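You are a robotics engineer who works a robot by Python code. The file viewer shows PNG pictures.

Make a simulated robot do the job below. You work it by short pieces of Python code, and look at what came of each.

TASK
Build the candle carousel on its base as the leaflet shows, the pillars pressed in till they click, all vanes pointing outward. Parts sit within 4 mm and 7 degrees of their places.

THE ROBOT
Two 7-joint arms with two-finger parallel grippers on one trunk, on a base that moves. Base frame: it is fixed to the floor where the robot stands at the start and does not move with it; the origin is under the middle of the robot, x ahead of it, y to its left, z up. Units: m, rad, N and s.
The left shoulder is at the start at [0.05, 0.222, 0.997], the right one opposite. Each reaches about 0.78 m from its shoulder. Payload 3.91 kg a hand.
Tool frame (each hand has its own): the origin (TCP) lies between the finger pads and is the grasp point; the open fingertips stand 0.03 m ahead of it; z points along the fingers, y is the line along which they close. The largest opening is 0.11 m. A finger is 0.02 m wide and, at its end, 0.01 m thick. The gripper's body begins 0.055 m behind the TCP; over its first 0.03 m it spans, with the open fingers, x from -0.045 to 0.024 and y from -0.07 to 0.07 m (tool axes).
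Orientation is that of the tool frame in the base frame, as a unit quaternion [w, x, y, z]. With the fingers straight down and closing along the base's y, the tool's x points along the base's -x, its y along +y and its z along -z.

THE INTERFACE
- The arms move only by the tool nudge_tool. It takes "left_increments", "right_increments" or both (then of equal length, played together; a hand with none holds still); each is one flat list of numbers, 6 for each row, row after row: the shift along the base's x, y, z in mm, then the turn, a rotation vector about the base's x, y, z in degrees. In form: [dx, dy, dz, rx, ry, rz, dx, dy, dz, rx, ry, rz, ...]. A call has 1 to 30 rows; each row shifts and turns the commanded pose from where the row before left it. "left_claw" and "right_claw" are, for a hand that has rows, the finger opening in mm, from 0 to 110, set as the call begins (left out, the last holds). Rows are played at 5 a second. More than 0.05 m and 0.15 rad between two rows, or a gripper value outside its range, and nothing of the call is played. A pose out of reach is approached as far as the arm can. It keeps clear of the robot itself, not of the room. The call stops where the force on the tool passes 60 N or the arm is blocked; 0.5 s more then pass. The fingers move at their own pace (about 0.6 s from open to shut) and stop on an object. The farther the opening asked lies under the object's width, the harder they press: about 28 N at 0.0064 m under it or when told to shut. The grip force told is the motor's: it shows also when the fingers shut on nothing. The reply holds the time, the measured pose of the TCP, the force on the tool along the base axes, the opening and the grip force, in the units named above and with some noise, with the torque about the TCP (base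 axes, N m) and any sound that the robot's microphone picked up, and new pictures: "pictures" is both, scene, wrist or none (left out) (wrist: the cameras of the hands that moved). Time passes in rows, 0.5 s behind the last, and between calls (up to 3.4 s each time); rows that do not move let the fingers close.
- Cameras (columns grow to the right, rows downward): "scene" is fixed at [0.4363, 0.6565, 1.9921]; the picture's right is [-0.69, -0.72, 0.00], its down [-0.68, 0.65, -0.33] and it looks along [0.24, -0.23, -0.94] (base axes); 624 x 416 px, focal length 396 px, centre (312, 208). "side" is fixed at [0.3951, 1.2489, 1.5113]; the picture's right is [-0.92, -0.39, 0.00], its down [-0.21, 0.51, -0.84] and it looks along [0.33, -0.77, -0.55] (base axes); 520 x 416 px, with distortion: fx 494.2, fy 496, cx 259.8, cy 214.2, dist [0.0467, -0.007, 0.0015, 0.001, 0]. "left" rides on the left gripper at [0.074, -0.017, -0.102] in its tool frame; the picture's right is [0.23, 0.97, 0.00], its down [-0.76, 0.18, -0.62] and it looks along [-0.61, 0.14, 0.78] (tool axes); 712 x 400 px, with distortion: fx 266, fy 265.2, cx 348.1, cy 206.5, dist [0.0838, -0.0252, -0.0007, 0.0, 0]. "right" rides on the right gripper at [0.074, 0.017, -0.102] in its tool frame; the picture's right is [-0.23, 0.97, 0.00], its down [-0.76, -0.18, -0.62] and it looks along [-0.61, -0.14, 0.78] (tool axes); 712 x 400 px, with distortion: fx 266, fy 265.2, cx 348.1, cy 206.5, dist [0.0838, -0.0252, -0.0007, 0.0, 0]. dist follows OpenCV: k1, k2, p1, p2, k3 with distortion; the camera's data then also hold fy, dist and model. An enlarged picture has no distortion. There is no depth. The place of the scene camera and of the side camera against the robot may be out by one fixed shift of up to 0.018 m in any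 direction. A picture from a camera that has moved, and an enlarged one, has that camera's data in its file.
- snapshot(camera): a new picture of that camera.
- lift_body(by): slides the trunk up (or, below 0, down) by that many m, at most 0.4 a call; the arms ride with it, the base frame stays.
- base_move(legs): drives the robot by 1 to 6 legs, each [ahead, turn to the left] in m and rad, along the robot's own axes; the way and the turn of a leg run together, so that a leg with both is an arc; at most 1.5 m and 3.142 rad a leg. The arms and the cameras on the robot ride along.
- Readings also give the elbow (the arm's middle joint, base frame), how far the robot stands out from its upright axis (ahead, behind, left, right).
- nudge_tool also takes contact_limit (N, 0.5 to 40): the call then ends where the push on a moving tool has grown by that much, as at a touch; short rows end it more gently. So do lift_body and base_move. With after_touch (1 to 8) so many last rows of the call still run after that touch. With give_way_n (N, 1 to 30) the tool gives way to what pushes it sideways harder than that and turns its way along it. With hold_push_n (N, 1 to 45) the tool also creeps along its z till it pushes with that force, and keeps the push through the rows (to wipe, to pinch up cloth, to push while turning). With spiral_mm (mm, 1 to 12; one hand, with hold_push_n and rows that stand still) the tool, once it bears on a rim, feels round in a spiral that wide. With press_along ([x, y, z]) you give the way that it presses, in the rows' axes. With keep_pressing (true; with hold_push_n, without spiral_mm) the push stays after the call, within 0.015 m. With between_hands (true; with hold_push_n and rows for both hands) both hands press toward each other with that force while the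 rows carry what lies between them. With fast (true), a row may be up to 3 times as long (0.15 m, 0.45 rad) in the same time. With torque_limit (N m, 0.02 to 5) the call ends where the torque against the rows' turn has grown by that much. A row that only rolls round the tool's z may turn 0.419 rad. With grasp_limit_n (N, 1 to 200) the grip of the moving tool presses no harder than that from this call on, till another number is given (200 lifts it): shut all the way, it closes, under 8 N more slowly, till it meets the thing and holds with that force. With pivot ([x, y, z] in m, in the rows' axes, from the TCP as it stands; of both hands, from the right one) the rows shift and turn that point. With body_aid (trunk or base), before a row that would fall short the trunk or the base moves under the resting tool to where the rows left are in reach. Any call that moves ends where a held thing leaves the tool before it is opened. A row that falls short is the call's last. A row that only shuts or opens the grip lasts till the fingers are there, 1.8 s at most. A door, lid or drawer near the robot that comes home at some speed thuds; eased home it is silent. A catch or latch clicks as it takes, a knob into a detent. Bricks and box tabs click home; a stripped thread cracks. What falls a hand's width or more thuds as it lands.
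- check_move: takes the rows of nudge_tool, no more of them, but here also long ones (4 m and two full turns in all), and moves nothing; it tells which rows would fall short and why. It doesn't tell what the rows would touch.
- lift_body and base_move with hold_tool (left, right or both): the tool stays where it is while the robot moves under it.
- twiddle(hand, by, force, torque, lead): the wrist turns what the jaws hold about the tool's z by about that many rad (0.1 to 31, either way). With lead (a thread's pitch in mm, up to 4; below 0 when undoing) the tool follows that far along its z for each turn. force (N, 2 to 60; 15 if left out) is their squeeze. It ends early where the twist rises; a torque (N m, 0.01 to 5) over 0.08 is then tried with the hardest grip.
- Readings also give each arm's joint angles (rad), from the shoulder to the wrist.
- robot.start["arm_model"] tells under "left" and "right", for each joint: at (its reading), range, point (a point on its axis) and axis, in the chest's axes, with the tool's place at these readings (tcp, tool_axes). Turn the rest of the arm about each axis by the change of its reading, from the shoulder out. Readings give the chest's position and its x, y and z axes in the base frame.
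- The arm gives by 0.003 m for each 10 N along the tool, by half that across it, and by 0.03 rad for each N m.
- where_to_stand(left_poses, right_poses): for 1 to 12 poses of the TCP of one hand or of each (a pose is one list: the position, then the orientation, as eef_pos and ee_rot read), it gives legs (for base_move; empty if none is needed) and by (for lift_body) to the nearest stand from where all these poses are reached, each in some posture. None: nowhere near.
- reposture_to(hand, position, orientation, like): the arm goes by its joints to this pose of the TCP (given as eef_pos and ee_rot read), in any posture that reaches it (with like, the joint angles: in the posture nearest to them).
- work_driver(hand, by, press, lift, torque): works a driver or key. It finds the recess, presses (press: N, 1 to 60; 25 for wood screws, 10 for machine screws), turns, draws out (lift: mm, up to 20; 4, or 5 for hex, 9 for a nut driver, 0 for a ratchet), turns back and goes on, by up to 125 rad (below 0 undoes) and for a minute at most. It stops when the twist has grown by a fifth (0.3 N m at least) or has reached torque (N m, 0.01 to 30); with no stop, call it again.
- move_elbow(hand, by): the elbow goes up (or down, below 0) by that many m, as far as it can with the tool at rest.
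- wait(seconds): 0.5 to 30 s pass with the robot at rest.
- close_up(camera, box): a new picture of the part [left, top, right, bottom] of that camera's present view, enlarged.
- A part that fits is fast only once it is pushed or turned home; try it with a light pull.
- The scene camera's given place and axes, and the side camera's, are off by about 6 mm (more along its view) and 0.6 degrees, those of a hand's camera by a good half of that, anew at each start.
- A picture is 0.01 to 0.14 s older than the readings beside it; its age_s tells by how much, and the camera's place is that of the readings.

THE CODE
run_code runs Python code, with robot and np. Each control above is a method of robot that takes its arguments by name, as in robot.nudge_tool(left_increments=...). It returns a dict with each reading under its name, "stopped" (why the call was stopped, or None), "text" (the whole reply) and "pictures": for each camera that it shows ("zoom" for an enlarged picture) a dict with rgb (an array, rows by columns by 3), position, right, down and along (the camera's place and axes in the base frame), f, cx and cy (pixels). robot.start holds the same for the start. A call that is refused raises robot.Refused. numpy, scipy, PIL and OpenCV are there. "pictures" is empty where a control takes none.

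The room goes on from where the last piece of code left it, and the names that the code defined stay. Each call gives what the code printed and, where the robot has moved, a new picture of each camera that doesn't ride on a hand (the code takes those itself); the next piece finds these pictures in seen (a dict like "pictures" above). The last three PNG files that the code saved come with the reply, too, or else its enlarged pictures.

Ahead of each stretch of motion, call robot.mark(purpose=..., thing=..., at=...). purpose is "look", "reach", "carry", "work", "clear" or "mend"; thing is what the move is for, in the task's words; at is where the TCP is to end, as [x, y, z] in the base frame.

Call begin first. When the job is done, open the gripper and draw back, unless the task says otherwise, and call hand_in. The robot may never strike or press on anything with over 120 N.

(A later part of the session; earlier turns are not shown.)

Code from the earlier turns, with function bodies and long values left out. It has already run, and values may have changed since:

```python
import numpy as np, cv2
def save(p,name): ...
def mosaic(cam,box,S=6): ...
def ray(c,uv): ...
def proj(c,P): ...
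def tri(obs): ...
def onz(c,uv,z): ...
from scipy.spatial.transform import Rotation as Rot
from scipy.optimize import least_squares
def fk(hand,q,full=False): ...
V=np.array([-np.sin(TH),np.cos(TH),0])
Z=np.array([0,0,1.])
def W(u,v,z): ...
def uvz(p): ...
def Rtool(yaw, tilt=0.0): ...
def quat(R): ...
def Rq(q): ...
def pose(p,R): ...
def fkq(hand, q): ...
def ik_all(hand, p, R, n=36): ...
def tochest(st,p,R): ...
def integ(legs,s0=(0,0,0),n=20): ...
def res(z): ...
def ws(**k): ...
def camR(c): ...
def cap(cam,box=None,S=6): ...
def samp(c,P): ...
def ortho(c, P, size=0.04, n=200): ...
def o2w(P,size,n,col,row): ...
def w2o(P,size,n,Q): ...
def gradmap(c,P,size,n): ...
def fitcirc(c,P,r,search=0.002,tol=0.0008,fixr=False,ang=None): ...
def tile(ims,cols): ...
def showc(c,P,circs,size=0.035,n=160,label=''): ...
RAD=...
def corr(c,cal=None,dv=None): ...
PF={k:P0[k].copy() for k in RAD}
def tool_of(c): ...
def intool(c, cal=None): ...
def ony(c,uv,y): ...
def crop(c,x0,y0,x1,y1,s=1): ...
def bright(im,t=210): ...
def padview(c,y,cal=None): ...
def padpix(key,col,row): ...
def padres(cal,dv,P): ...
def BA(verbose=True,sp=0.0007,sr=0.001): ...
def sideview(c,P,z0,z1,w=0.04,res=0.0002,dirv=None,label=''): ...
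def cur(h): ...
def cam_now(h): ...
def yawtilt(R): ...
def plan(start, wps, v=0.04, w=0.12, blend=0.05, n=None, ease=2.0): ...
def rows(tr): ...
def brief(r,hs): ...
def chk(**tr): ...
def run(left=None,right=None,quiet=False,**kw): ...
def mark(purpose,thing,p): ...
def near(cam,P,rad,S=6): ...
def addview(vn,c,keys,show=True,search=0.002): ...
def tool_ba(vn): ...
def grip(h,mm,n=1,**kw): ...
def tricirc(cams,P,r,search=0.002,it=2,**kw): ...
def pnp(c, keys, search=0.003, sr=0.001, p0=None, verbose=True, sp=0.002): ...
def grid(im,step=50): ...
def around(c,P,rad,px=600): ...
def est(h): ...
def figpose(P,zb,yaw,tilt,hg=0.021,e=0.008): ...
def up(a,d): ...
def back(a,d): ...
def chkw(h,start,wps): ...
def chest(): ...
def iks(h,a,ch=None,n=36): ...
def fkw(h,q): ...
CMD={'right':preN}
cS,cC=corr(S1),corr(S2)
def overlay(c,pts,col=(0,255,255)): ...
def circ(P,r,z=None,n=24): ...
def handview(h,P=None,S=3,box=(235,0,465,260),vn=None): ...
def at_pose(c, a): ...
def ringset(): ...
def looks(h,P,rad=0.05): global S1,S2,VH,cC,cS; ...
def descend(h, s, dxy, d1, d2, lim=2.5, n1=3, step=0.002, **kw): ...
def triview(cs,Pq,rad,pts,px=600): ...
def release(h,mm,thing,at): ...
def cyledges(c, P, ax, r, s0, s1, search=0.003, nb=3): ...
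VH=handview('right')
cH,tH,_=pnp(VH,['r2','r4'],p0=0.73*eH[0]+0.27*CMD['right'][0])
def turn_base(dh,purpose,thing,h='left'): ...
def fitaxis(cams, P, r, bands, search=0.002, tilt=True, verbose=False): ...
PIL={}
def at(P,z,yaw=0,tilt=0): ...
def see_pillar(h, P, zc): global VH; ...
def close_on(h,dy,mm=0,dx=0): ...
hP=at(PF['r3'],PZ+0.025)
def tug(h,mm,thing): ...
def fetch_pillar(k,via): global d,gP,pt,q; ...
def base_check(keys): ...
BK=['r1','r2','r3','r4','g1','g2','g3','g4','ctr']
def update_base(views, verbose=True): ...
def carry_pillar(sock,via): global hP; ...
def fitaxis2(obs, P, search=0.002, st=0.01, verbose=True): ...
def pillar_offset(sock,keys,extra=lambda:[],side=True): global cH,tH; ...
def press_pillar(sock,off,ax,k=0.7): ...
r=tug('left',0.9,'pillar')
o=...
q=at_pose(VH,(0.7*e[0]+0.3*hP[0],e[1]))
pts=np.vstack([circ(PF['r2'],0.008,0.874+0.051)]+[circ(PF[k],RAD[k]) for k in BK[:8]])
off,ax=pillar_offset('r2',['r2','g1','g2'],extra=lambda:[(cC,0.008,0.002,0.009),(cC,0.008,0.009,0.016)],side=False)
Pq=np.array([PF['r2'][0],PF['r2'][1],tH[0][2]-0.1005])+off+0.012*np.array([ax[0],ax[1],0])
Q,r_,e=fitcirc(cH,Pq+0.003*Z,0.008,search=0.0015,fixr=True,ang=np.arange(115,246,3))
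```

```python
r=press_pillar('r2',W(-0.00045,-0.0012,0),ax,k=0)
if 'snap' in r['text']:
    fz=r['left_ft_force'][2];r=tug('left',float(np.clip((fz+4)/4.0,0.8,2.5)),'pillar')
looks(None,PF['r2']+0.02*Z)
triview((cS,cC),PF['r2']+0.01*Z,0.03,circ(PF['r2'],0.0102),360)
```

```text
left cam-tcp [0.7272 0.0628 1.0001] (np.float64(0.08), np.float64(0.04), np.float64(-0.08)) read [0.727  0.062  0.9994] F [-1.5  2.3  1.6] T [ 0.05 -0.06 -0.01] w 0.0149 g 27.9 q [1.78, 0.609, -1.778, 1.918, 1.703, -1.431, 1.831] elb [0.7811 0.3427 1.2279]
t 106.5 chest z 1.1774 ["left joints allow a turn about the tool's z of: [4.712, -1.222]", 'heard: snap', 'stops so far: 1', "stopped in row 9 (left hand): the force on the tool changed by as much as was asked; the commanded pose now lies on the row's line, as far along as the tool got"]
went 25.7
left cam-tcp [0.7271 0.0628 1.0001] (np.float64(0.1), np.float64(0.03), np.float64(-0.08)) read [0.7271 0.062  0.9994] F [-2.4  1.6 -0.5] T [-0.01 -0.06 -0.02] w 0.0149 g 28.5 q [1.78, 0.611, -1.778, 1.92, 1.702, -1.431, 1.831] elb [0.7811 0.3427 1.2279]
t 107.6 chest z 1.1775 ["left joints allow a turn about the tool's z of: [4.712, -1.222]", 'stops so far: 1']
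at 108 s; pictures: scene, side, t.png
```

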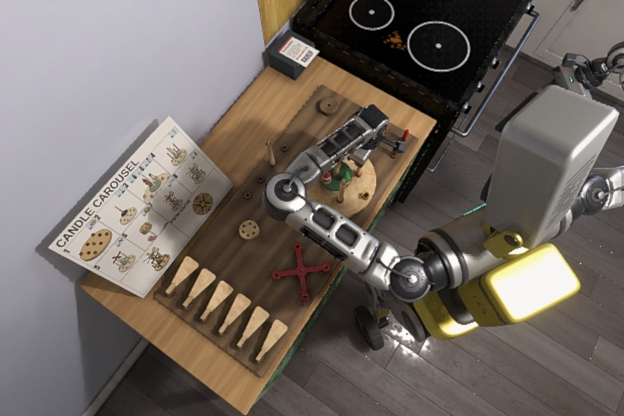

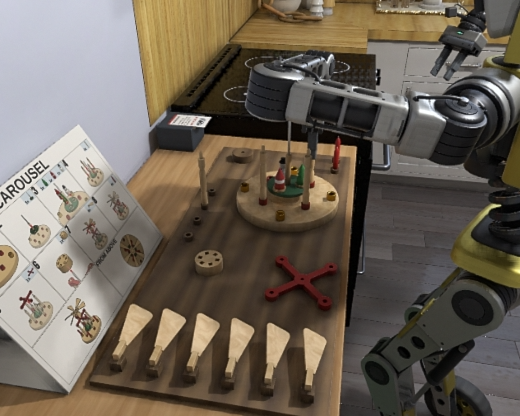

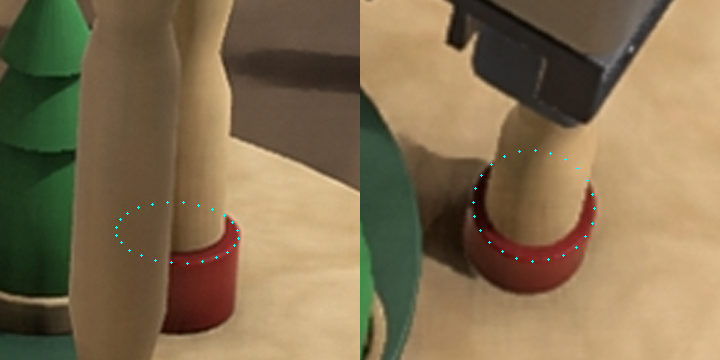

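```python
r=tug('left',0.9,'pillar')
assert r['left_ft_force'][2]<-1.8
fetch_pillar('p2',[(W(0.81,0.052,1.105),Rtool(0))])
looks(None,PF['ctr']+0.02*Z,0.12)
o=[overlay(around(q,PIL['p2'],0.09,450),np.vstack([circ(PIL['p2'],0.008,0.9965),circ(PIL['p2'],0.008,0.874)]))]+[bright(around(c,PF['ctr']+0.04*Z,0.13,450)['rgb']) for c in(cS,cC)]
save(tile(o,3),'t.png')
update_base([(cC,['g1','g2','g3','g4','r1']),(cS,['g2','g3','g4'])])
```

```text
left cam-tcp [0.7273 0.0629 1.0003] (np.float64(0.1), np.float64(0.03), np.float64(-0.17)) read [0.7271 0.0621 0.9995] F [-0.7 -1.2 -4.8] T [-0.   -0.06  0.  ] w 0.0149 g 28.3 q [1.782, 0.613, -1.778, 1.922, 1.702, -1.431, 1.833] elb [0.7774 0.3443 1.2275]
t 108.7 chest z 1.1775 ["left joints allow a turn about the tool's z of: [4.712, -1.222]", 'stops so far: 1']
14 rows: every row is in reach
opened 0.0338 None
left cam-tcp [0.9754 0.1696 0.975 ] (np.float64(-0.09), np.float64(-0.21), np.float64(-0.06)) read [0.9733 0.1707 0.9745] F [-0.2 -0.3 -0.4] T [-0.01 -0.03  0.03] w 0.0338 g 0.0 q [1.672, 0.75, -1.806, 1.122, 1.714, -1.454, 0.901] elb [0.7808 0.3833 1.1952]
t 113.0 chest z 1.1769 ["left joints allow a turn about the tool's z of: [3.84, -2.094]", 'stops so far: 1']
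pillar in tool [  0.6    0.35 -11.74] r 8.05
base shift [ 1.08 -0.27] turn -0.44 res {'g1': 0.09, 'g2': 0.18, 'g3': 0.13, 'g4': 0.23, 'r1': 0.12}
at 113 s; pictures: scene, side, t.png
```

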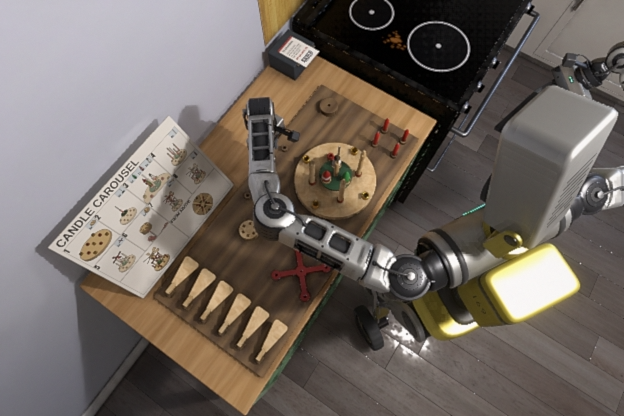

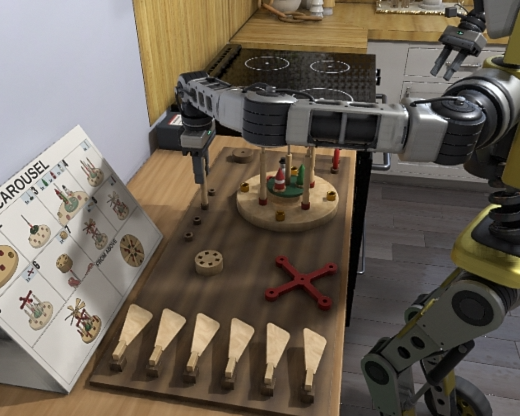

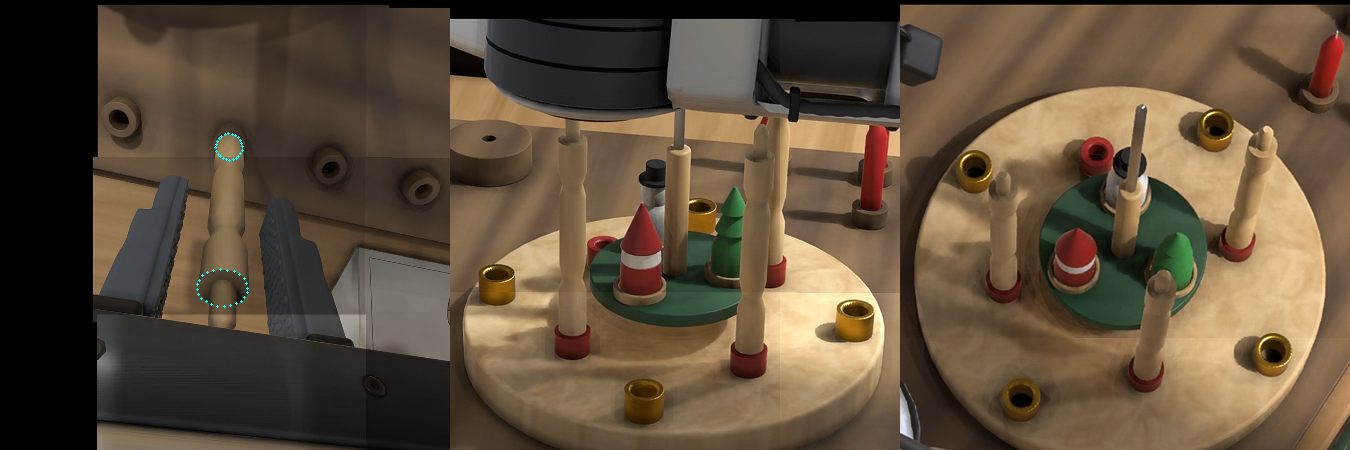

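```python
carry_pillar('r1',[(W(0.89,0.085,1.056),Rtool(0))])
off,ax=pillar_offset('r1',['r1','g1','g4'])
print('tool axis at pin',uvz(tH[0]+0.112*tH[1][:,2]-PF['r1'])*1000)
```

```text
left cam-tcp [0.9755 0.1698 0.9751] (np.float64(-0.08), np.float64(-0.17), np.float64(-0.02)) read [0.9733 0.1709 0.9745] F [0.1 0.3 0.5] T [ 0.01 -0.03  0.03] w 0.0151 g 28.1 q [1.672, 0.75, -1.806, 1.122, 1.712, -1.454, 0.902] elb [0.7808 0.3833 1.1952]
t 113.9 chest z 1.1768 ["left joints allow a turn about the tool's z of: [3.84, -2.094]", 'stops so far: 1']
13 rows: every row is in reach
left cam-tcp [0.8313 0.0596 1.0248] (np.float64(-0.02), np.float64(-0.13), np.float64(-0.13)) read [0.8312 0.0604 1.0253] F [-0.5 -0.7 -0.2] T [ 0.02 -0.   -0.01] w 0.0151 g 27.5 q [1.773, 0.614, -1.742, 1.55, 1.74, -1.518, 1.464] elb [0.7808 0.3435 1.2275]
t 116.9 chest z 1.178 ["left joints allow a turn about the tool's z of: [4.363, -1.571]", 'stops so far: 1']
pnp [ 2.1 -0.1 -0.7 -0.2  0.1  2.6] res mm [0.39 2.2  0.09] tcp [0.8324 0.0596 1.0242] (np.float64(0.12), np.float64(-0.14), np.float64(-0.14))
  res [ 0.01  0.01 -0.06  0.03  0.07  0.06 -0.15 -0.02] r [7.9  7.9  7.49 7.7  7.95 7.95 4.65 7.45]
pin offset [ 1.04 -1.26] lean [0.26 0.29]
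tool axis at pin [ 2.9847 -0.9349 12.6801]
at 117 s; pictures: scene, side, t.png
```

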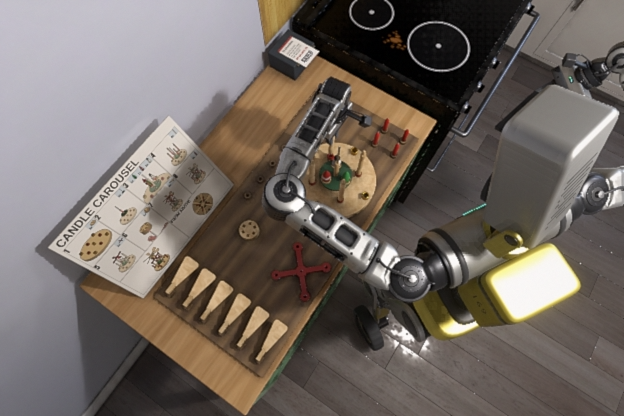

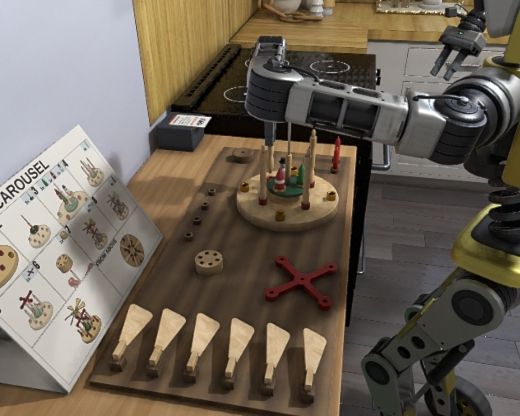

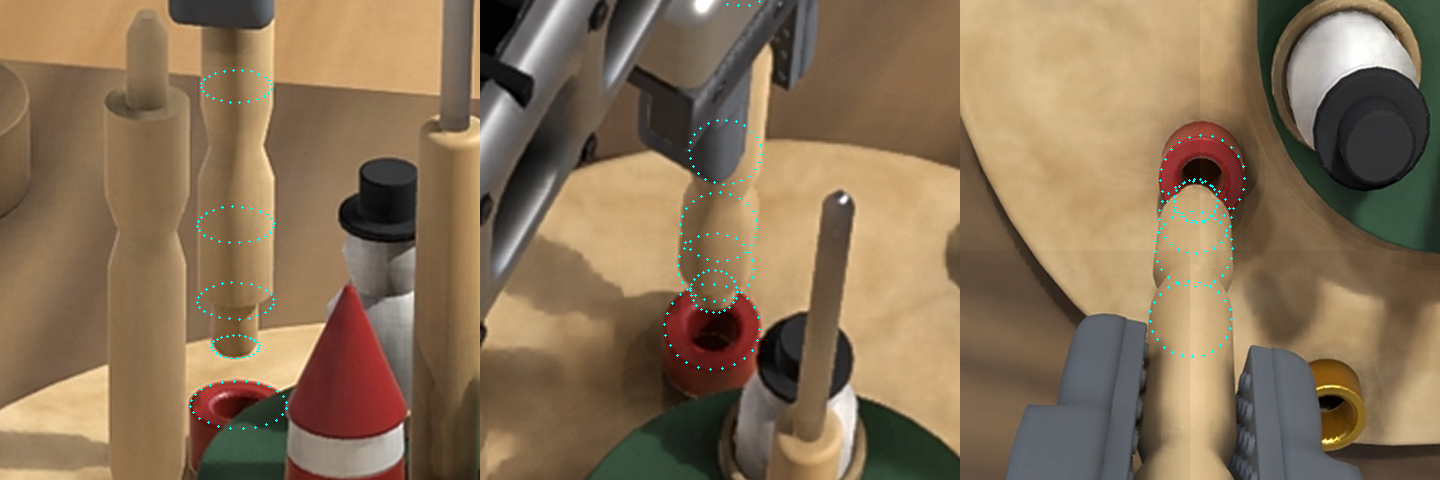

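```python
off,ax=pillar_offset('r1',['r1','g4'],extra=lambda:[(cC,0.008,0.002,0.009),(cC,0.008,0.009,0.016)])
assert np.linalg.norm(off)<0.002
r=press_pillar('r1',off,ax,k=0)
if 'snap' in r['text']:
    r=tug('left',2.0,'pillar')
looks(None,PF['r1']+0.02*Z)
triview((cS,cC),PF['r1']+0.01*Z,0.03,circ(PF['r1'],0.0102),360)
```

```text
pnp [ 1.3  0.  -0.1  0.  -0.1 -0.3] res mm [0.07 0.07] tcp [0.8317 0.0597 1.0249] (np.float64(-0.04), np.float64(-0.12), np.float64(-0.13))
  res [ 0.01  0.01 -0.09  0.04 -0.02  0.05  0.06  0.05 -0.19 -0.03] r [7.95 7.95 7.56 7.78 7.87 7.8  7.95 7.95 4.65 7.45]
pin offset [ 1.04 -1.03] lean [0.23 0.25]
left cam-tcp [0.8287 0.0592 0.9983] (np.float64(-0.01), np.float64(-0.11), np.float64(0.01)) read [0.8293 0.0605 0.9988] F [ 0.3 -0.7  0.1] T [0.03 0.   0.04] w 0.0151 g 27.7 q [1.721, 0.62, -1.752, 1.564, 1.696, -1.477, 1.475] elb [0.7831 0.3454 1.2159]
t 119.3 chest z 1.1778 ["left joints allow a turn about the tool's z of: [4.363, -1.571]", 'heard: snap', 'stops so far: 1', "stopped in row 10 (left hand): the force on the tool changed by as much as was asked; the commanded pose now lies on the row's line, as far along as the tool got"]
went 26.5
left cam-tcp [0.8287 0.0594 0.9984] (np.float64(-0.03), np.float64(-0.09), np.float64(-0.08)) read [0.8294 0.0607 0.9989] F [ 0.9 -3.9 -3.1] T [-0.02 -0.06 -0.02] w 0.0151 g 28.1 q [1.723, 0.623, -1.752, 1.569, 1.695, -1.477, 1.477] elb [0.7815 0.3449 1.2131]
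t 120.4 chest z 1.1779 ["left joints allow a turn about the tool's z of: [4.363, -1.571]", 'stops so far: 1']
at 120 s; pictures: scene, side, t.png
```

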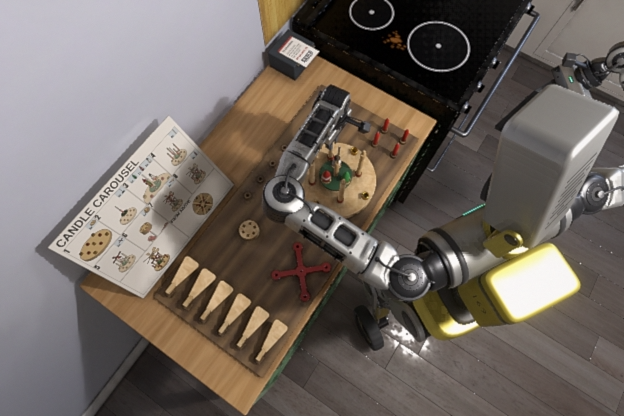

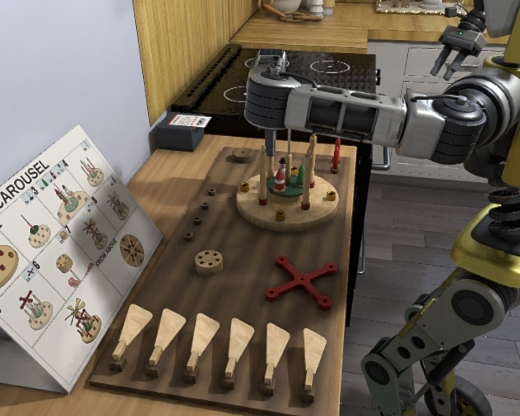

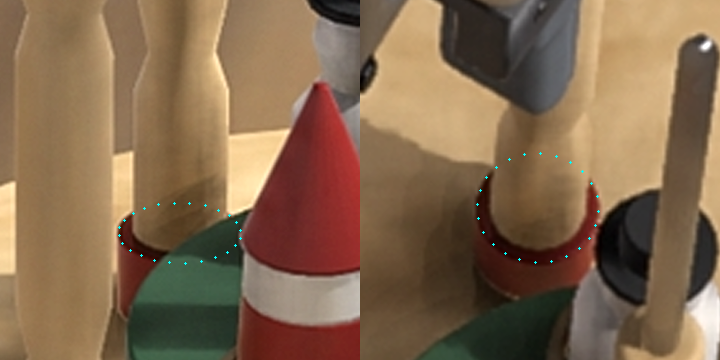

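```python
MAT=0.8612
X0=PF['x0'].copy();an=[]
for k in('x1','x2','x3','x4'):
    d_=uvz(PF[k]-X0);an.append((np.degrees(np.arctan2(d_[1],d_[0]))+180)%90-45);print(k,np.hypot(*d_[:2]),an[-1])
yawX=np.mean(an);print(uvz(X0),yawX,uvz(PF['hub']))
gX=at(X0,MAT+0.0025+0.03,yawX)
s=CMD['left']
gH=at(PF['hub'],MAT+0.006+0.03,0)
chkw('left',s,[at(s[0],1.135),(W(0.77,0.28,1.13),Rtool(0)),up(gX,0.08),gX,up(gX,0.06),(W(0.75,0.35,1.1),Rtool(0)),at(PF['ctr'],1.16),at(PF['ctr'],1.05),at(PF['ctr'],1.14),up(gH,0.1),gH,up(gH,0.1),at(PF['ctr'],1.17)])
```

```text
x1 0.07185859558647285 -2.709242654566367
x2 0.07186003167680799 -2.679208099560043
x3 0.07195769265265972 -2.6663723067022147
x4 0.07184070305719754 -2.596276487869602
[0.709  0.4027 0.8735] -2.6627748871745567 [0.9027 0.3877 0.8855]
left every row is in reach
at 120 s; pictures: scene, side
```

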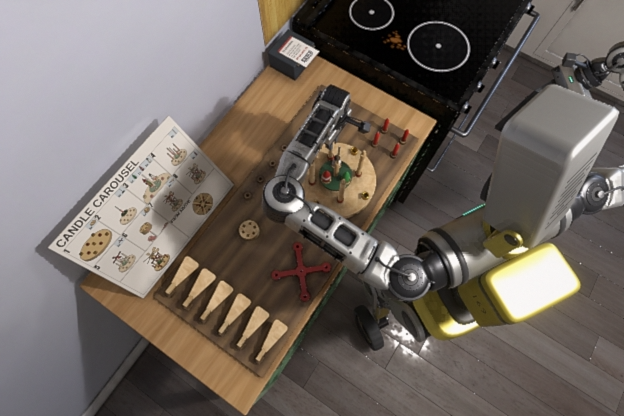

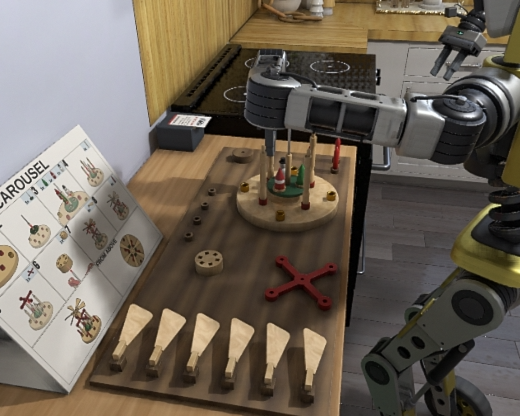

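```python
hX=up(gX,0.025)
tr=plan(s,[at(s[0],1.14),(W(0.80,0.22,1.135),Rtool(0)),up(gX,0.12),hX],v=0.04,blend=0.035,ease=2.2);chk(left=tr)
release('left',58,'pillar',at(s[0],1.14)[0])
mark('reach','red cross',hX[0])
r=run(left=tr);CMD['left']=hX
VH=cap('left',[0,0,712,260],3);e=est('left')
cH,tH,_=pnp(VH,['x0','x1','x4','hub'],p0=0.7*e[0]+0.3*hX[0],search=0.003)
looks(None,PF['ctr']+0.1*Z,0.14)
save(tile([bright(around(cH,X0,0.09,500)['rgb'])]+[bright(around(c,PF['ctr']+0.08*Z,0.14,500)['rgb']) for c in(cS,cC)],3),'t.png')
update_base([(cC,['g1','g2','g3','g4'])])
```

```text
19 rows: every row is in reach
opened 0.0585 None
left cam-tcp [0.7092 0.4044 0.9165] (np.float64(-2.75), np.float64(-0.15), np.float64(-0.01)) read [0.7092 0.4045 0.917 ] F [-0.1  0.   0.7] T [-0.    0.03  0.04] w 0.0585 g 0.1 q [1.81, 2.028, -2.079, 2.428, 1.283, -1.461, 0.942] elb [0.5345 0.634  1.1435]
t 125.8 chest z 1.1814 ["left joints allow a turn about the tool's z of: [4.014, -2.094]", 'stops so far: 1']
pnp [-1.   0.   1.4 -0.5 -0.7 -0.9] res mm [0.1  2.28 1.03 0.6 ] tcp [0.7078 0.4041 0.9189] (np.float64(-2.8), np.float64(-0.11), np.float64(-0.05))
base shift [ 1.05 -0.28] turn -0.39 res {'g1': 0.01, 'g2': 0.08, 'g3': 0.33, 'g4': 0.05}
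at 126 s; pictures: scene, side, t.png
```

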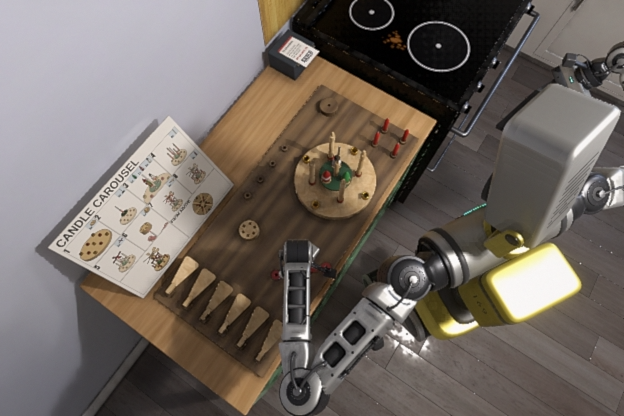

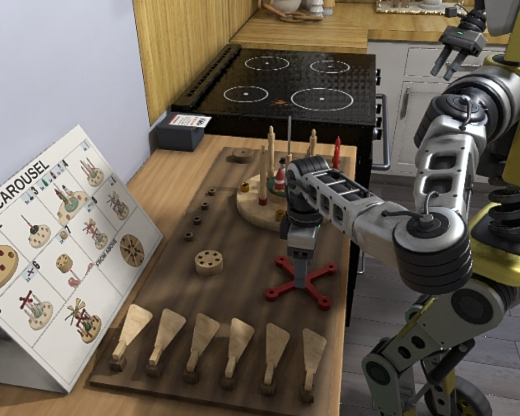

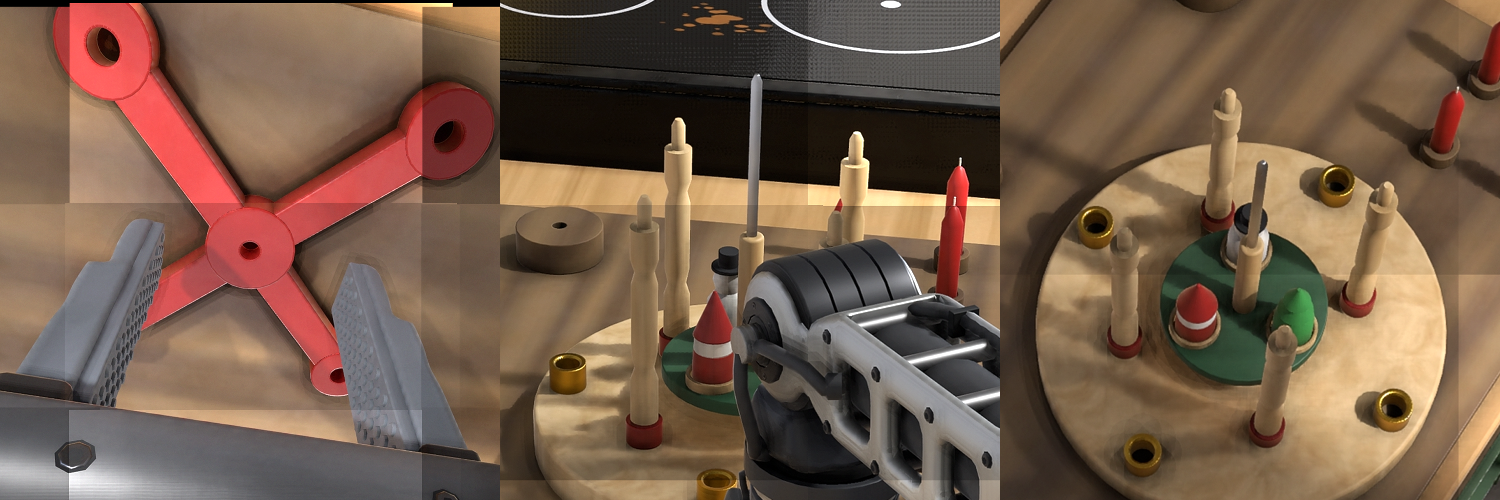

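```python
cH,tH,_=pnp(VH,['x0','x2','x3'],p0=0.7*e[0]+0.3*hX[0],search=0.003)
print('cross in tool',tH[1].T@(X0-tH[0])*1000)
def rod_tip(cS,cC,guess):
    a_,b_=around(cS,guess,0.02,400),around(cC,guess,0.02,400);return a_,b_
a_,b_=around(cS,PF['ctr']+0.14*Z,0.14,500),around(cC,PF['ctr']+0.08*Z,0.14,500);a_=around(cS,PF['ctr']+0.08*Z,0.14,500)
T0=tri([(a_,(257,76)),(b_,(263,162))])[0];print(uvz(T0))
ax0=(T0-np.array([*PF['ctr'][:2],0.886]));ax0/=np.linalg.norm(ax0)
def rodfit(cams,T0):
    ax=(T0-np.array([*PF['ctr'][:2],0.886]));ax/=np.linalg.norm(ax);A=[];b=[]
    for c in cams:
        for s0,s1 in((-0.018,-0.008),(-0.03,-0.018)):
            Q,hw,off,D,e=cyledges(c,T0,ax,0.003,s0,s1,search=0.0015,nb=1)[0];A.append(e[:2]);b.append(off);print(round(off*1000,2),round(hw*1000,2),end=' | ')
    x=np.linalg.lstsq(np.array(A),np.array(b),rcond=None)[0];return T0+np.r_[x,0]
TIP=rodfit([cS,cC],T0);print('tip',uvz(TIP),uvz(TIP-PF['ctr'])*1000)
PT={}
for k in('r1','r2','r4'):
    P=np.array([*PF[k][:2],1.0235]);Q,ax=fitaxis2([(c,0.008,-0.014,-0.004) for c in(cS,cC)]+[(cS,0.004,0.005,0.011)],P,st=0.001);PT[k]=Q;print(k,uvz(Q-P)*1000)
pts=np.vstack([circ(PF[k],0.008,1.0235) for k in('r1','r2','r3','r4')]+[np.array([*PF[k][:2],1.0415])[None] for k in('r1','r2','r3','r4')]+[TIP[None]])
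triview((cS,cC),PF['ctr']+0.14*Z,0.08,pts,600)
```

```text
pnp [ 0.   0.2 -0.9 -0.1 -0.2  0.7] res mm [0.17 0.03 0.23] tcp [0.7088 0.4042 0.9166] (np.float64(-2.71), np.float64(-0.14), np.float64(-0.02))
cross in tool [-0.4343 -1.4768 43.1525]
[0.7785 0.1119 1.0893]
-0.2 3.2 | -0.15 3.15 | -0.3 2.85 | -0.28 2.82 | tip [0.7786 0.1123 1.0893] [ -0.5789   0.4316 183.5406]
  res [ 0.02  0.   -0.03] r [8.12 8.   4.12]
r1 [-0.0735  0.3004  0.    ]
  res [ 0.01 -0.   -0.01] r [8.17 7.95 4.2 ]
r2 [-0.0968  0.1371  0.    ]
  res [-0.11  0.    0.11] r [7.67 7.65 3.85]
r4 [-0.1918  0.6519  0.    ]
at 126 s; pictures: t.png
```

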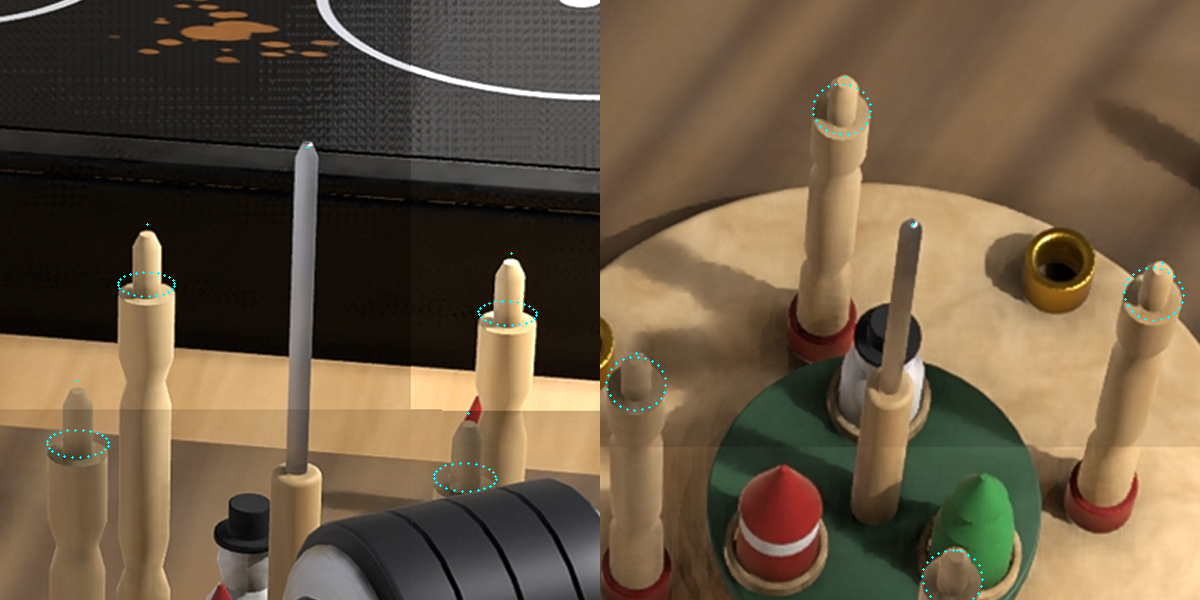

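```python
s=(tH[0],CMD['left'][1]);g=at(X0,tH[0][2]-0.023,yawX)
a=(np.array([*g[0][:2],s[0][2]-0.008]),g[1])
mark('reach','red cross',g[0])
r=run(left=[s,a]+plan(a,[g],n=3,ease=1)[1:],quiet=True);CMD['left']=g
r=close_on('left',0,mm=25)
VH=cap('left',[120,0,590,260],3);e=est('left')
cH,tH,_=pnp(VH,['x0','x2','x3'],p0=0.7*e[0]+0.3*g[0],search=0.003)
save(bright(around(cH,X0,0.09,600)['rgb']),'t.png')
```

```text
left cam-tcp [0.7079 0.4023 0.8944] (np.float64(-2.71), np.float64(-0.14), np.float64(-0.11)) read [0.7086 0.4019 0.8945] F [-0.2 -0.6  0. ] T [-0.   -0.01 -0.01] w 0.0385 g 28.2 q [1.778, 1.991, -2.159, 2.403, 1.218, -1.37, 0.972] elb [0.545  0.6306 1.1476]
t 127.9 chest z 1.1815 ["left joints allow a turn about the tool's z of: [4.014, -2.094]", 'stops so far: 1']
pnp [ 1.   0.8 -0.3  0.1 -0.2 -0.1] res mm [0.14 0.13 0.08] tcp [0.7092 0.4028 0.894 ] (np.float64(-2.71), np.float64(-0.13), np.float64(-0.1))
at 128 s; pictures: scene, side, t.png
```

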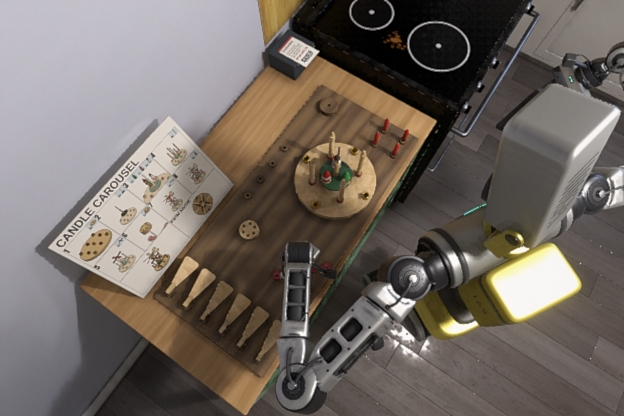

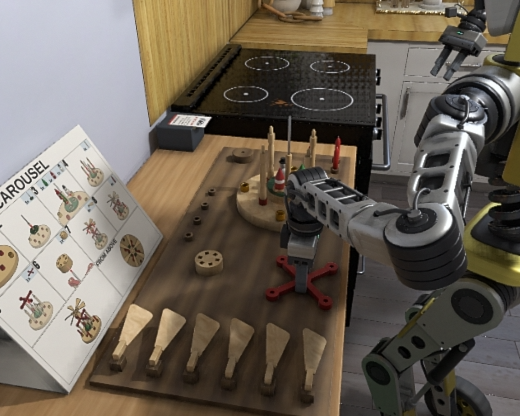

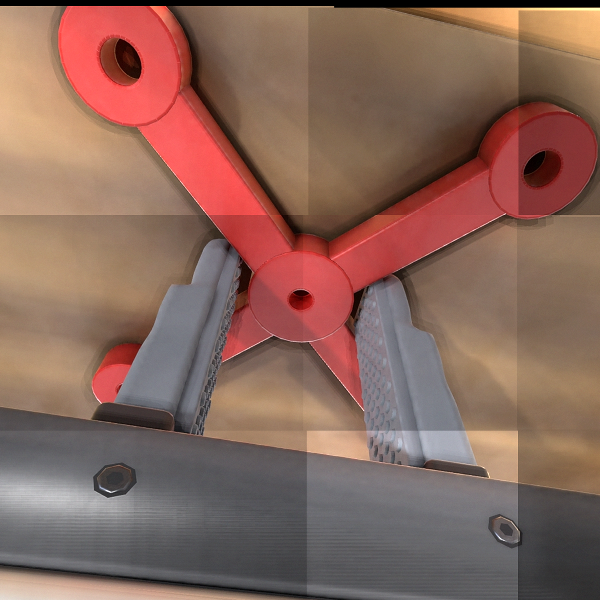

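```python
inX={k:tH[1].T@(PF[k]-tH[0]) for k in('x0','x1','x2','x3','x4')}
an=[]
for k in('r1','r2','r3','r4'):
    d_=uvz(PF[k]-PF['ctr']);an.append((np.degrees(np.arctan2(d_[1],d_[0]))+180)%90-45)
yawB=np.mean(an);print(an)
s=(tH[0],CMD['left'][1]);hC=at(TIP,1.134,yawB)
tr=plan(s,[up(s,0.08),(W(0.745,0.32,1.11),Rtool(yawB)),(W(0.775,0.18,1.155),Rtool(yawB)),up(hC,0.015),hC],v=0.035,blend=0.04,ease=2.5);chk(left=tr)
print(np.array([uvz(p) for p,R in tr])[8:16].T)
mark('carry','red cross',hC[0])
r=run(left=tr);CMD['left']=hC
VH=cap('left',[100,0,612,260],3);looks(None,TIP-0.01*Z,0.09)
e=est('left');q=at_pose(VH,(0.7*e[0]+0.3*hC[0],e[1]))
pts=np.vstack([circ(PF[k],0.008,1.0215) for k in('r1','r2','r3','r4')]+[circ(PF[k],RAD[k]) for k in('g1','g2','g3')]+[TIP[None]]+[circ(hC[0]+hC[1]@inX[k],RAD[k]) for k in inX])
triview((cS,cC,q),TIP,0.10,pts,600)
```

```text
[np.float64(-0.9426556068940499), np.float64(-0.9490705684188185), np.float64(-0.6788963623396285), np.float64(-0.6426080602218462)]
17 rows: every row is in reach
[[0.7403 0.7471 0.7538 0.7603 0.7668 0.7726 0.7762 0.7781]
 [0.3299 0.3073 0.2791 0.2486 0.2182 0.1875 0.1558 0.1234]
 [1.091  1.1106 1.1232 1.1329 1.1427 1.1506 1.1526 1.15  ]]
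left cam-tcp [0.7784 0.11   1.1357] (np.float64(-1.09), np.float64(-0.05), np.float64(-0.26)) read [0.7776 0.1107 1.135 ] F [-0.3  0.4  0.3] T [-0.02 -0.02  0.02] w 0.0381 g 28.5 q [1.984, 0.757, -1.62, 1.78, 1.916, -1.733, 1.573] elb [0.766  0.393  1.2731]
t 131.7 chest z 1.1788 ["left joints allow a turn about the tool's z of: [4.538, -1.745]", 'stops so far: 1']
at 132 s; pictures: scene, side, t.png
```

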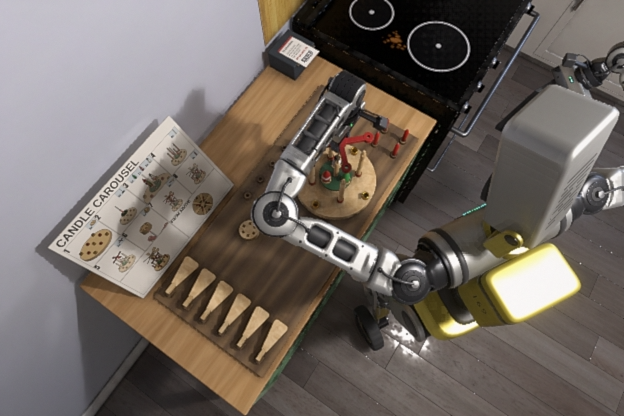

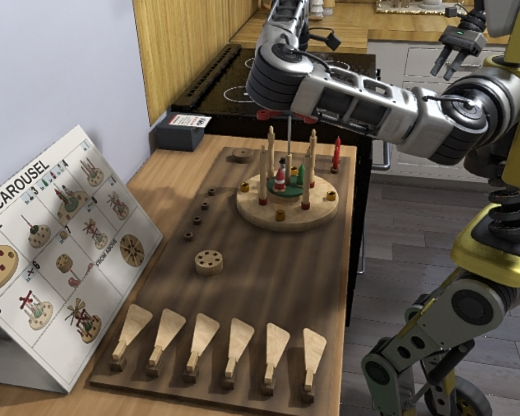

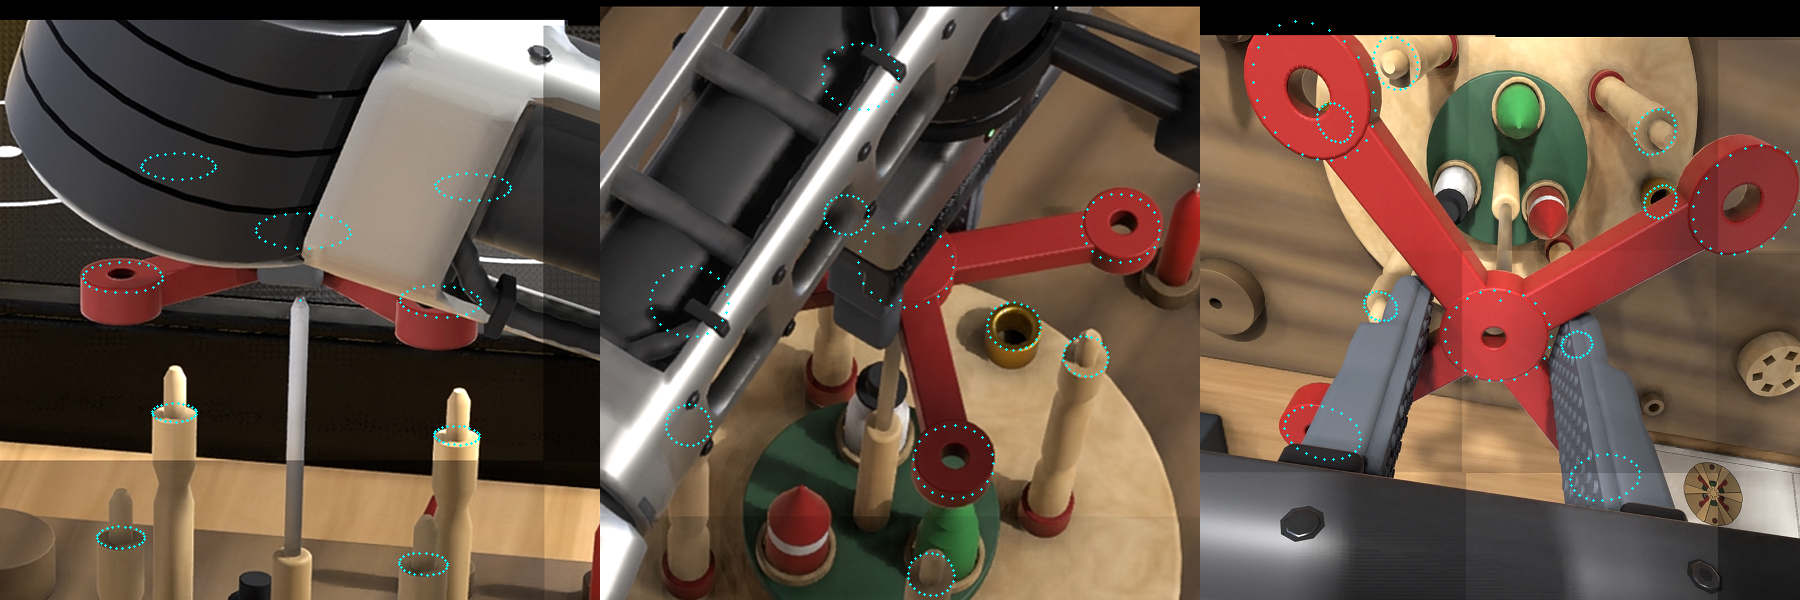

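```python
for k in('r1','r2','r3','r4'): PF['s'+k]=np.array([*PF[k][:2],1.0215])+0.0002*V;RAD['s'+k]=0.008
def hand_from_static(c,p0,circles,cyls):
    # camera shift from rims (key) and upright cylinders (P,r,s0,s1)
    cc=corr(c);p,R=tool_of(c);cc['position']=cc['position']+(p0-p);A=[];b=[]
    for k in circles:
        Q,r_,e=fitcirc(cc,PF[k],RAD[k],search=0.003);d=Q-cc['position'];d/=np.linalg.norm(d);M=np.eye(3)-np.outer(d,d)
        A+=list(M);b+=list(M@(PF[k]-Q))
    for P,r,s0,s1 in cyls:
        Q,hw,off,D,e=cyledges(cc,P,Z,r,s0,s1,search=0.003,nb=1)[0];A.append(e);b.append(-off);print(round(off*1000,2),round(hw*1000,2),end=' | ')
    A=np.array(A);b=np.array(b)
    s_=least_squares(lambda x:np.r_[(A@x-b)/0.0002,x/0.0012],np.zeros(3),loss='soft_l1',x_scale=0.001);x=s_.x
    print('shift',np.round(uvz(x)*1000,2),'res',np.round(s_.fun[:-3]*0.2,2));cc['position']=cc['position']+x
    return cc,(p0+x,R)
cH,tH=hand_from_static(VH,0.7*e[0]+0.3*hC[0],[],[(PF['sr3'],0.008,-0.014,-0.004),(PF['sr2'],0.008,-0.014,-0.004),(PF['sr1'],0.008,-0.014,-0.004),(TIP,0.003,-0.06,-0.04),(PF['g3'],0.0106,-0.008,-0.002)])
def rigid_fit(local,T0,obs,sr=0.02):
    ob=[]
    for c,k,r in obs:
        P=T0[0]+T0[1]@local[k];Q,r_,e=fitcirc(c,P,r,search=0.003);ob.append((c,k,ray(c,proj(c,Q))));print(c['cam'],k,round(r_*1000,2),end=' | ')
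    def T(x): return T0[0]+x[:3],Rot.from_rotvec(x[3:]).as_matrix()@T0[1]
    def f(x):
        p,R=T(x);return np.r_[np.concatenate([np.cross(p+R@local[k]-o,d)/0.00015 for c,k,(o,d) in ob]),x[:3]/0.003,x[3:]/sr]
    s_=least_squares(f,np.zeros(6),loss='soft_l1',x_scale=0.001);print('\nres',np.round(np.linalg.norm(s_.fun[:-6].reshape(-1,3),axis=1)*0.15,2),np.round(s_.x*1000,1));return T(s_.x)
TX=rigid_fit(inX,tH,[(cC,'x2',0.0128),(cC,'x3',0.0128),(cS,'x4',0.0128),(cH,'x0',0.0157),(cH,'x3',0.0128),(cH,'x2',0.0128)])
for k,t in(('x0',TIP),('x1',PF['sr1']),('x2',PF['sr2']),('x3',PF['sr3']),('x4',PF['sr4'])):
    P=TX[0]+TX[1]@inX[k];print(k,np.round(uvz(P-t)*1000,2),round(P[2],4))
```

```text
-0.93 7.97 | 0.45 8.22 | 0.05 7.64 | -0.8 3.05 | 2.17 10.25 | shift [ 0.69 -0.31  0.  ] res [-0.17  0.    0.13 -0.39  2.93]
scene x2 13.0 | scene x3 12.91 | side x4 12.78 | left x0 15.8 | left x3 12.82 | left x2 12.97 | 
res [0.24 0.07 0.13 0.3  0.07 0.18] [ 0.  -0.1 -0.1  0.7 -2.7 -0.4]
x0 [ 0.41 -1.97 24.92] 1.1142
x1 [-0.26 -1.96 93.13] 1.1146
x2 [-0.1  -1.44 92.65] 1.1141
x3 [ 0.31 -1.53 92.41] 1.1139
x4 [ 0.21 -1.99 92.83] 1.1143
at 132 s; pictures: none, as the robot has not moved
```

```python
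s=(tH[0],CMD['left'][1]);R1=Rot.from_euler('z',np.radians(0.25)).as_matrix()@s[1]
a=(s[0]+W(-0.0002,0.0018,-0.004),R1)
tr=[s,a]+plan(a,[up(a,-0.082)],n=18,ease=0.5)[1:]
mark('carry','red cross',a[0]-0.077*Z)
r=run(left=tr,contact_limit=5)
z=est('left')[0][2];CMD['left']=(np.array([*a[0][:2],z]),R1);print('went',(s[0][2]-z)*1000)
VH=cap('left',[100,0,612,260],3);looks(None,PF['ctr']+0.12*Z,0.09)
e=est('left');q=at_pose(VH,(0.7*e[0]+0.3*CMD['left'][0],e[1]))
pts=np.vstack([circ(PF[k],0.0128,1.0338) for k in('r1','r2','r3','r4')])
triview((cS,cC,q),PF['ctr']+0.125*Z,0.09,pts,550)
```

```text
left cam-tcp [0.7791 0.1124 1.0545] (np.float64(-0.78), np.float64(0.09), np.float64(-0.2)) read [0.7768 0.1123 1.0531] F [ 0.  -0.8  1.1] T [ 0.01 -0.07 -0.1 ] w 0.0381 g 28.2 q [1.854, 0.803, -1.705, 1.89, 1.777, -1.574, 1.609] elb [0.7709 0.4009 1.2369]
t 136.2 chest z 1.1787 ["left joints allow a turn about the tool's z of: [4.538, -1.396]", 'stops so far: 1', "stopped in row 19 (left hand): the force on the tool changed by as much as was asked; the commanded pose now lies on the row's line, as far along as the tool got"]
went 80.9686049254783
at 136 s; pictures: scene, side, t.png
```

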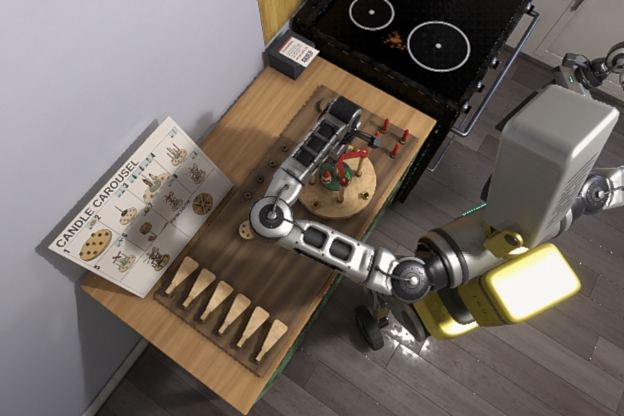

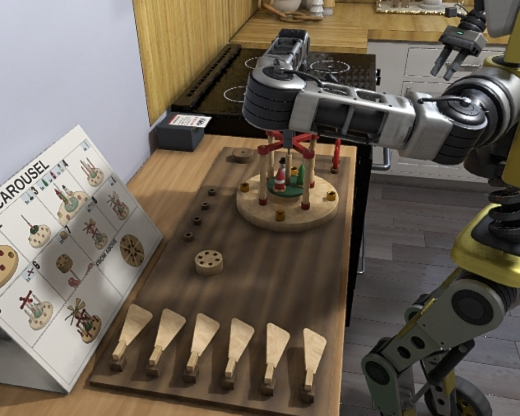

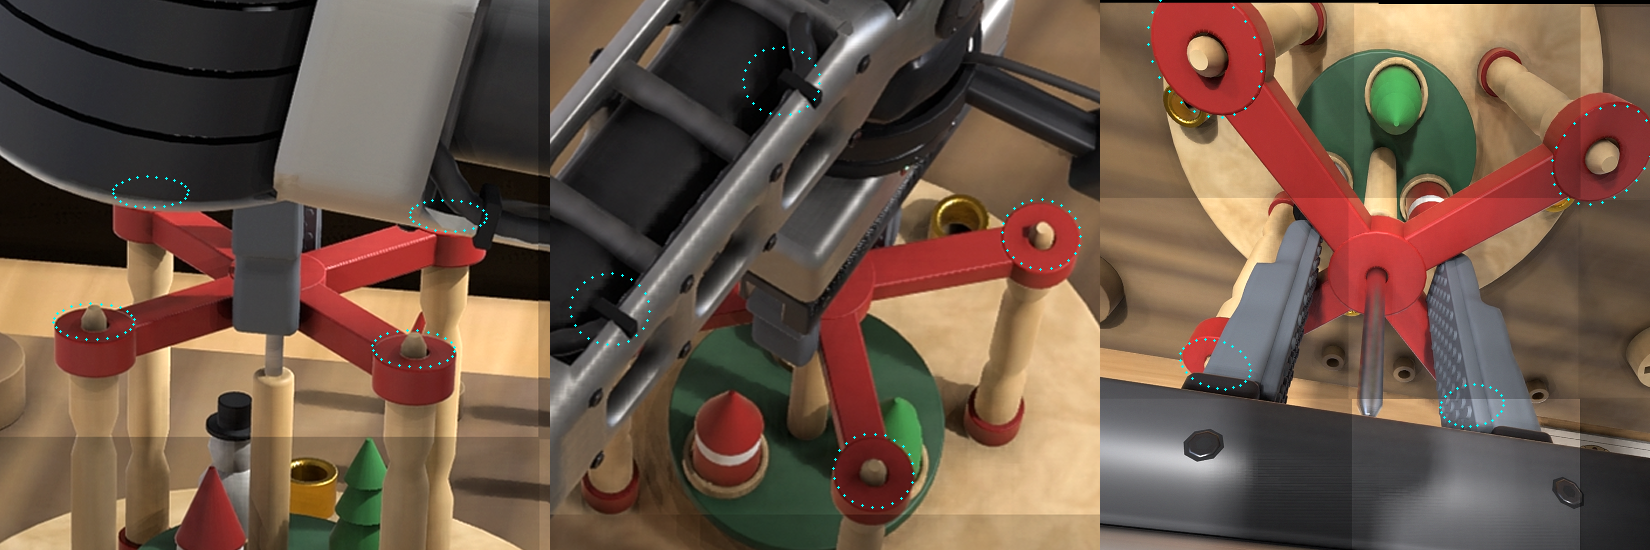

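```python
s=CMD['left'];gH=at(PF['hub'],MAT+0.006+0.03,0)
tr=plan(s,[at(s[0],1.15,-0.6),(W(0.83,0.25,1.135),Rtool(0)),up(gH,0.11),gH],v=0.04,blend=0.03,ease=2.5);chk(left=tr)
release('left',78,'red cross',at(s[0],1.15)[0])
mark('reach','vane hub',gH[0])
r=run(left=tr);CMD['left']=gH
VH=cap('left',[120,0,590,260],3);e=est('left')
cH,tH,_=pnp(VH,['hub'],p0=0.7*e[0]+0.3*gH[0],search=0.003,sp=0.001)
print('hub in tool',tH[1].T@(PF['hub']-tH[0])*1000)
looks(None,PF['ctr']+0.1*Z,0.14)
save(tile([bright(around(cH,PF['hub'],0.06,500)['rgb'])]+[bright(around(c,PF['ctr']+0.08*Z,0.14,500)['rgb']) for c in(cS,cC)],3),'t.png')
update_base([(cC,['g1','g2','g3','g4'])])
```

```text
17 rows: every row is in reach
opened 0.078 None
left cam-tcp [0.9006 0.3888 0.8977] (np.float64(-0.15), np.float64(-0.0), np.float64(-0.36)) read [0.9005 0.3899 0.8974] F [0.5 0.3 1.1] T [ 0.02  0.02 -0.02] w 0.078 g 0.1 q [1.504, 1.449, -1.808, 1.649, 1.541, -1.265, 0.749] elb [0.6881 0.5609 1.1724]
t 140.7 chest z 1.1814 ["left joints allow a turn about the tool's z of: [3.665, -2.094]", 'stops so far: 1']
pnp [-0.3 -0.2 -0.3 -0.   0.1 -0. ] res mm [0.01] tcp [0.9008 0.3889 0.897 ] (np.float64(-0.15), np.float64(-0.01), np.float64(-0.36))
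hub in tool [-1.9839 -1.0742 11.4965]
base shift [ 0.84 -0.17] turn -0.34 res {'g1': 0.03, 'g2': 0.27, 'g3': 0.02, 'g4': 0.14}
at 141 s; pictures: scene, side, t.png
```

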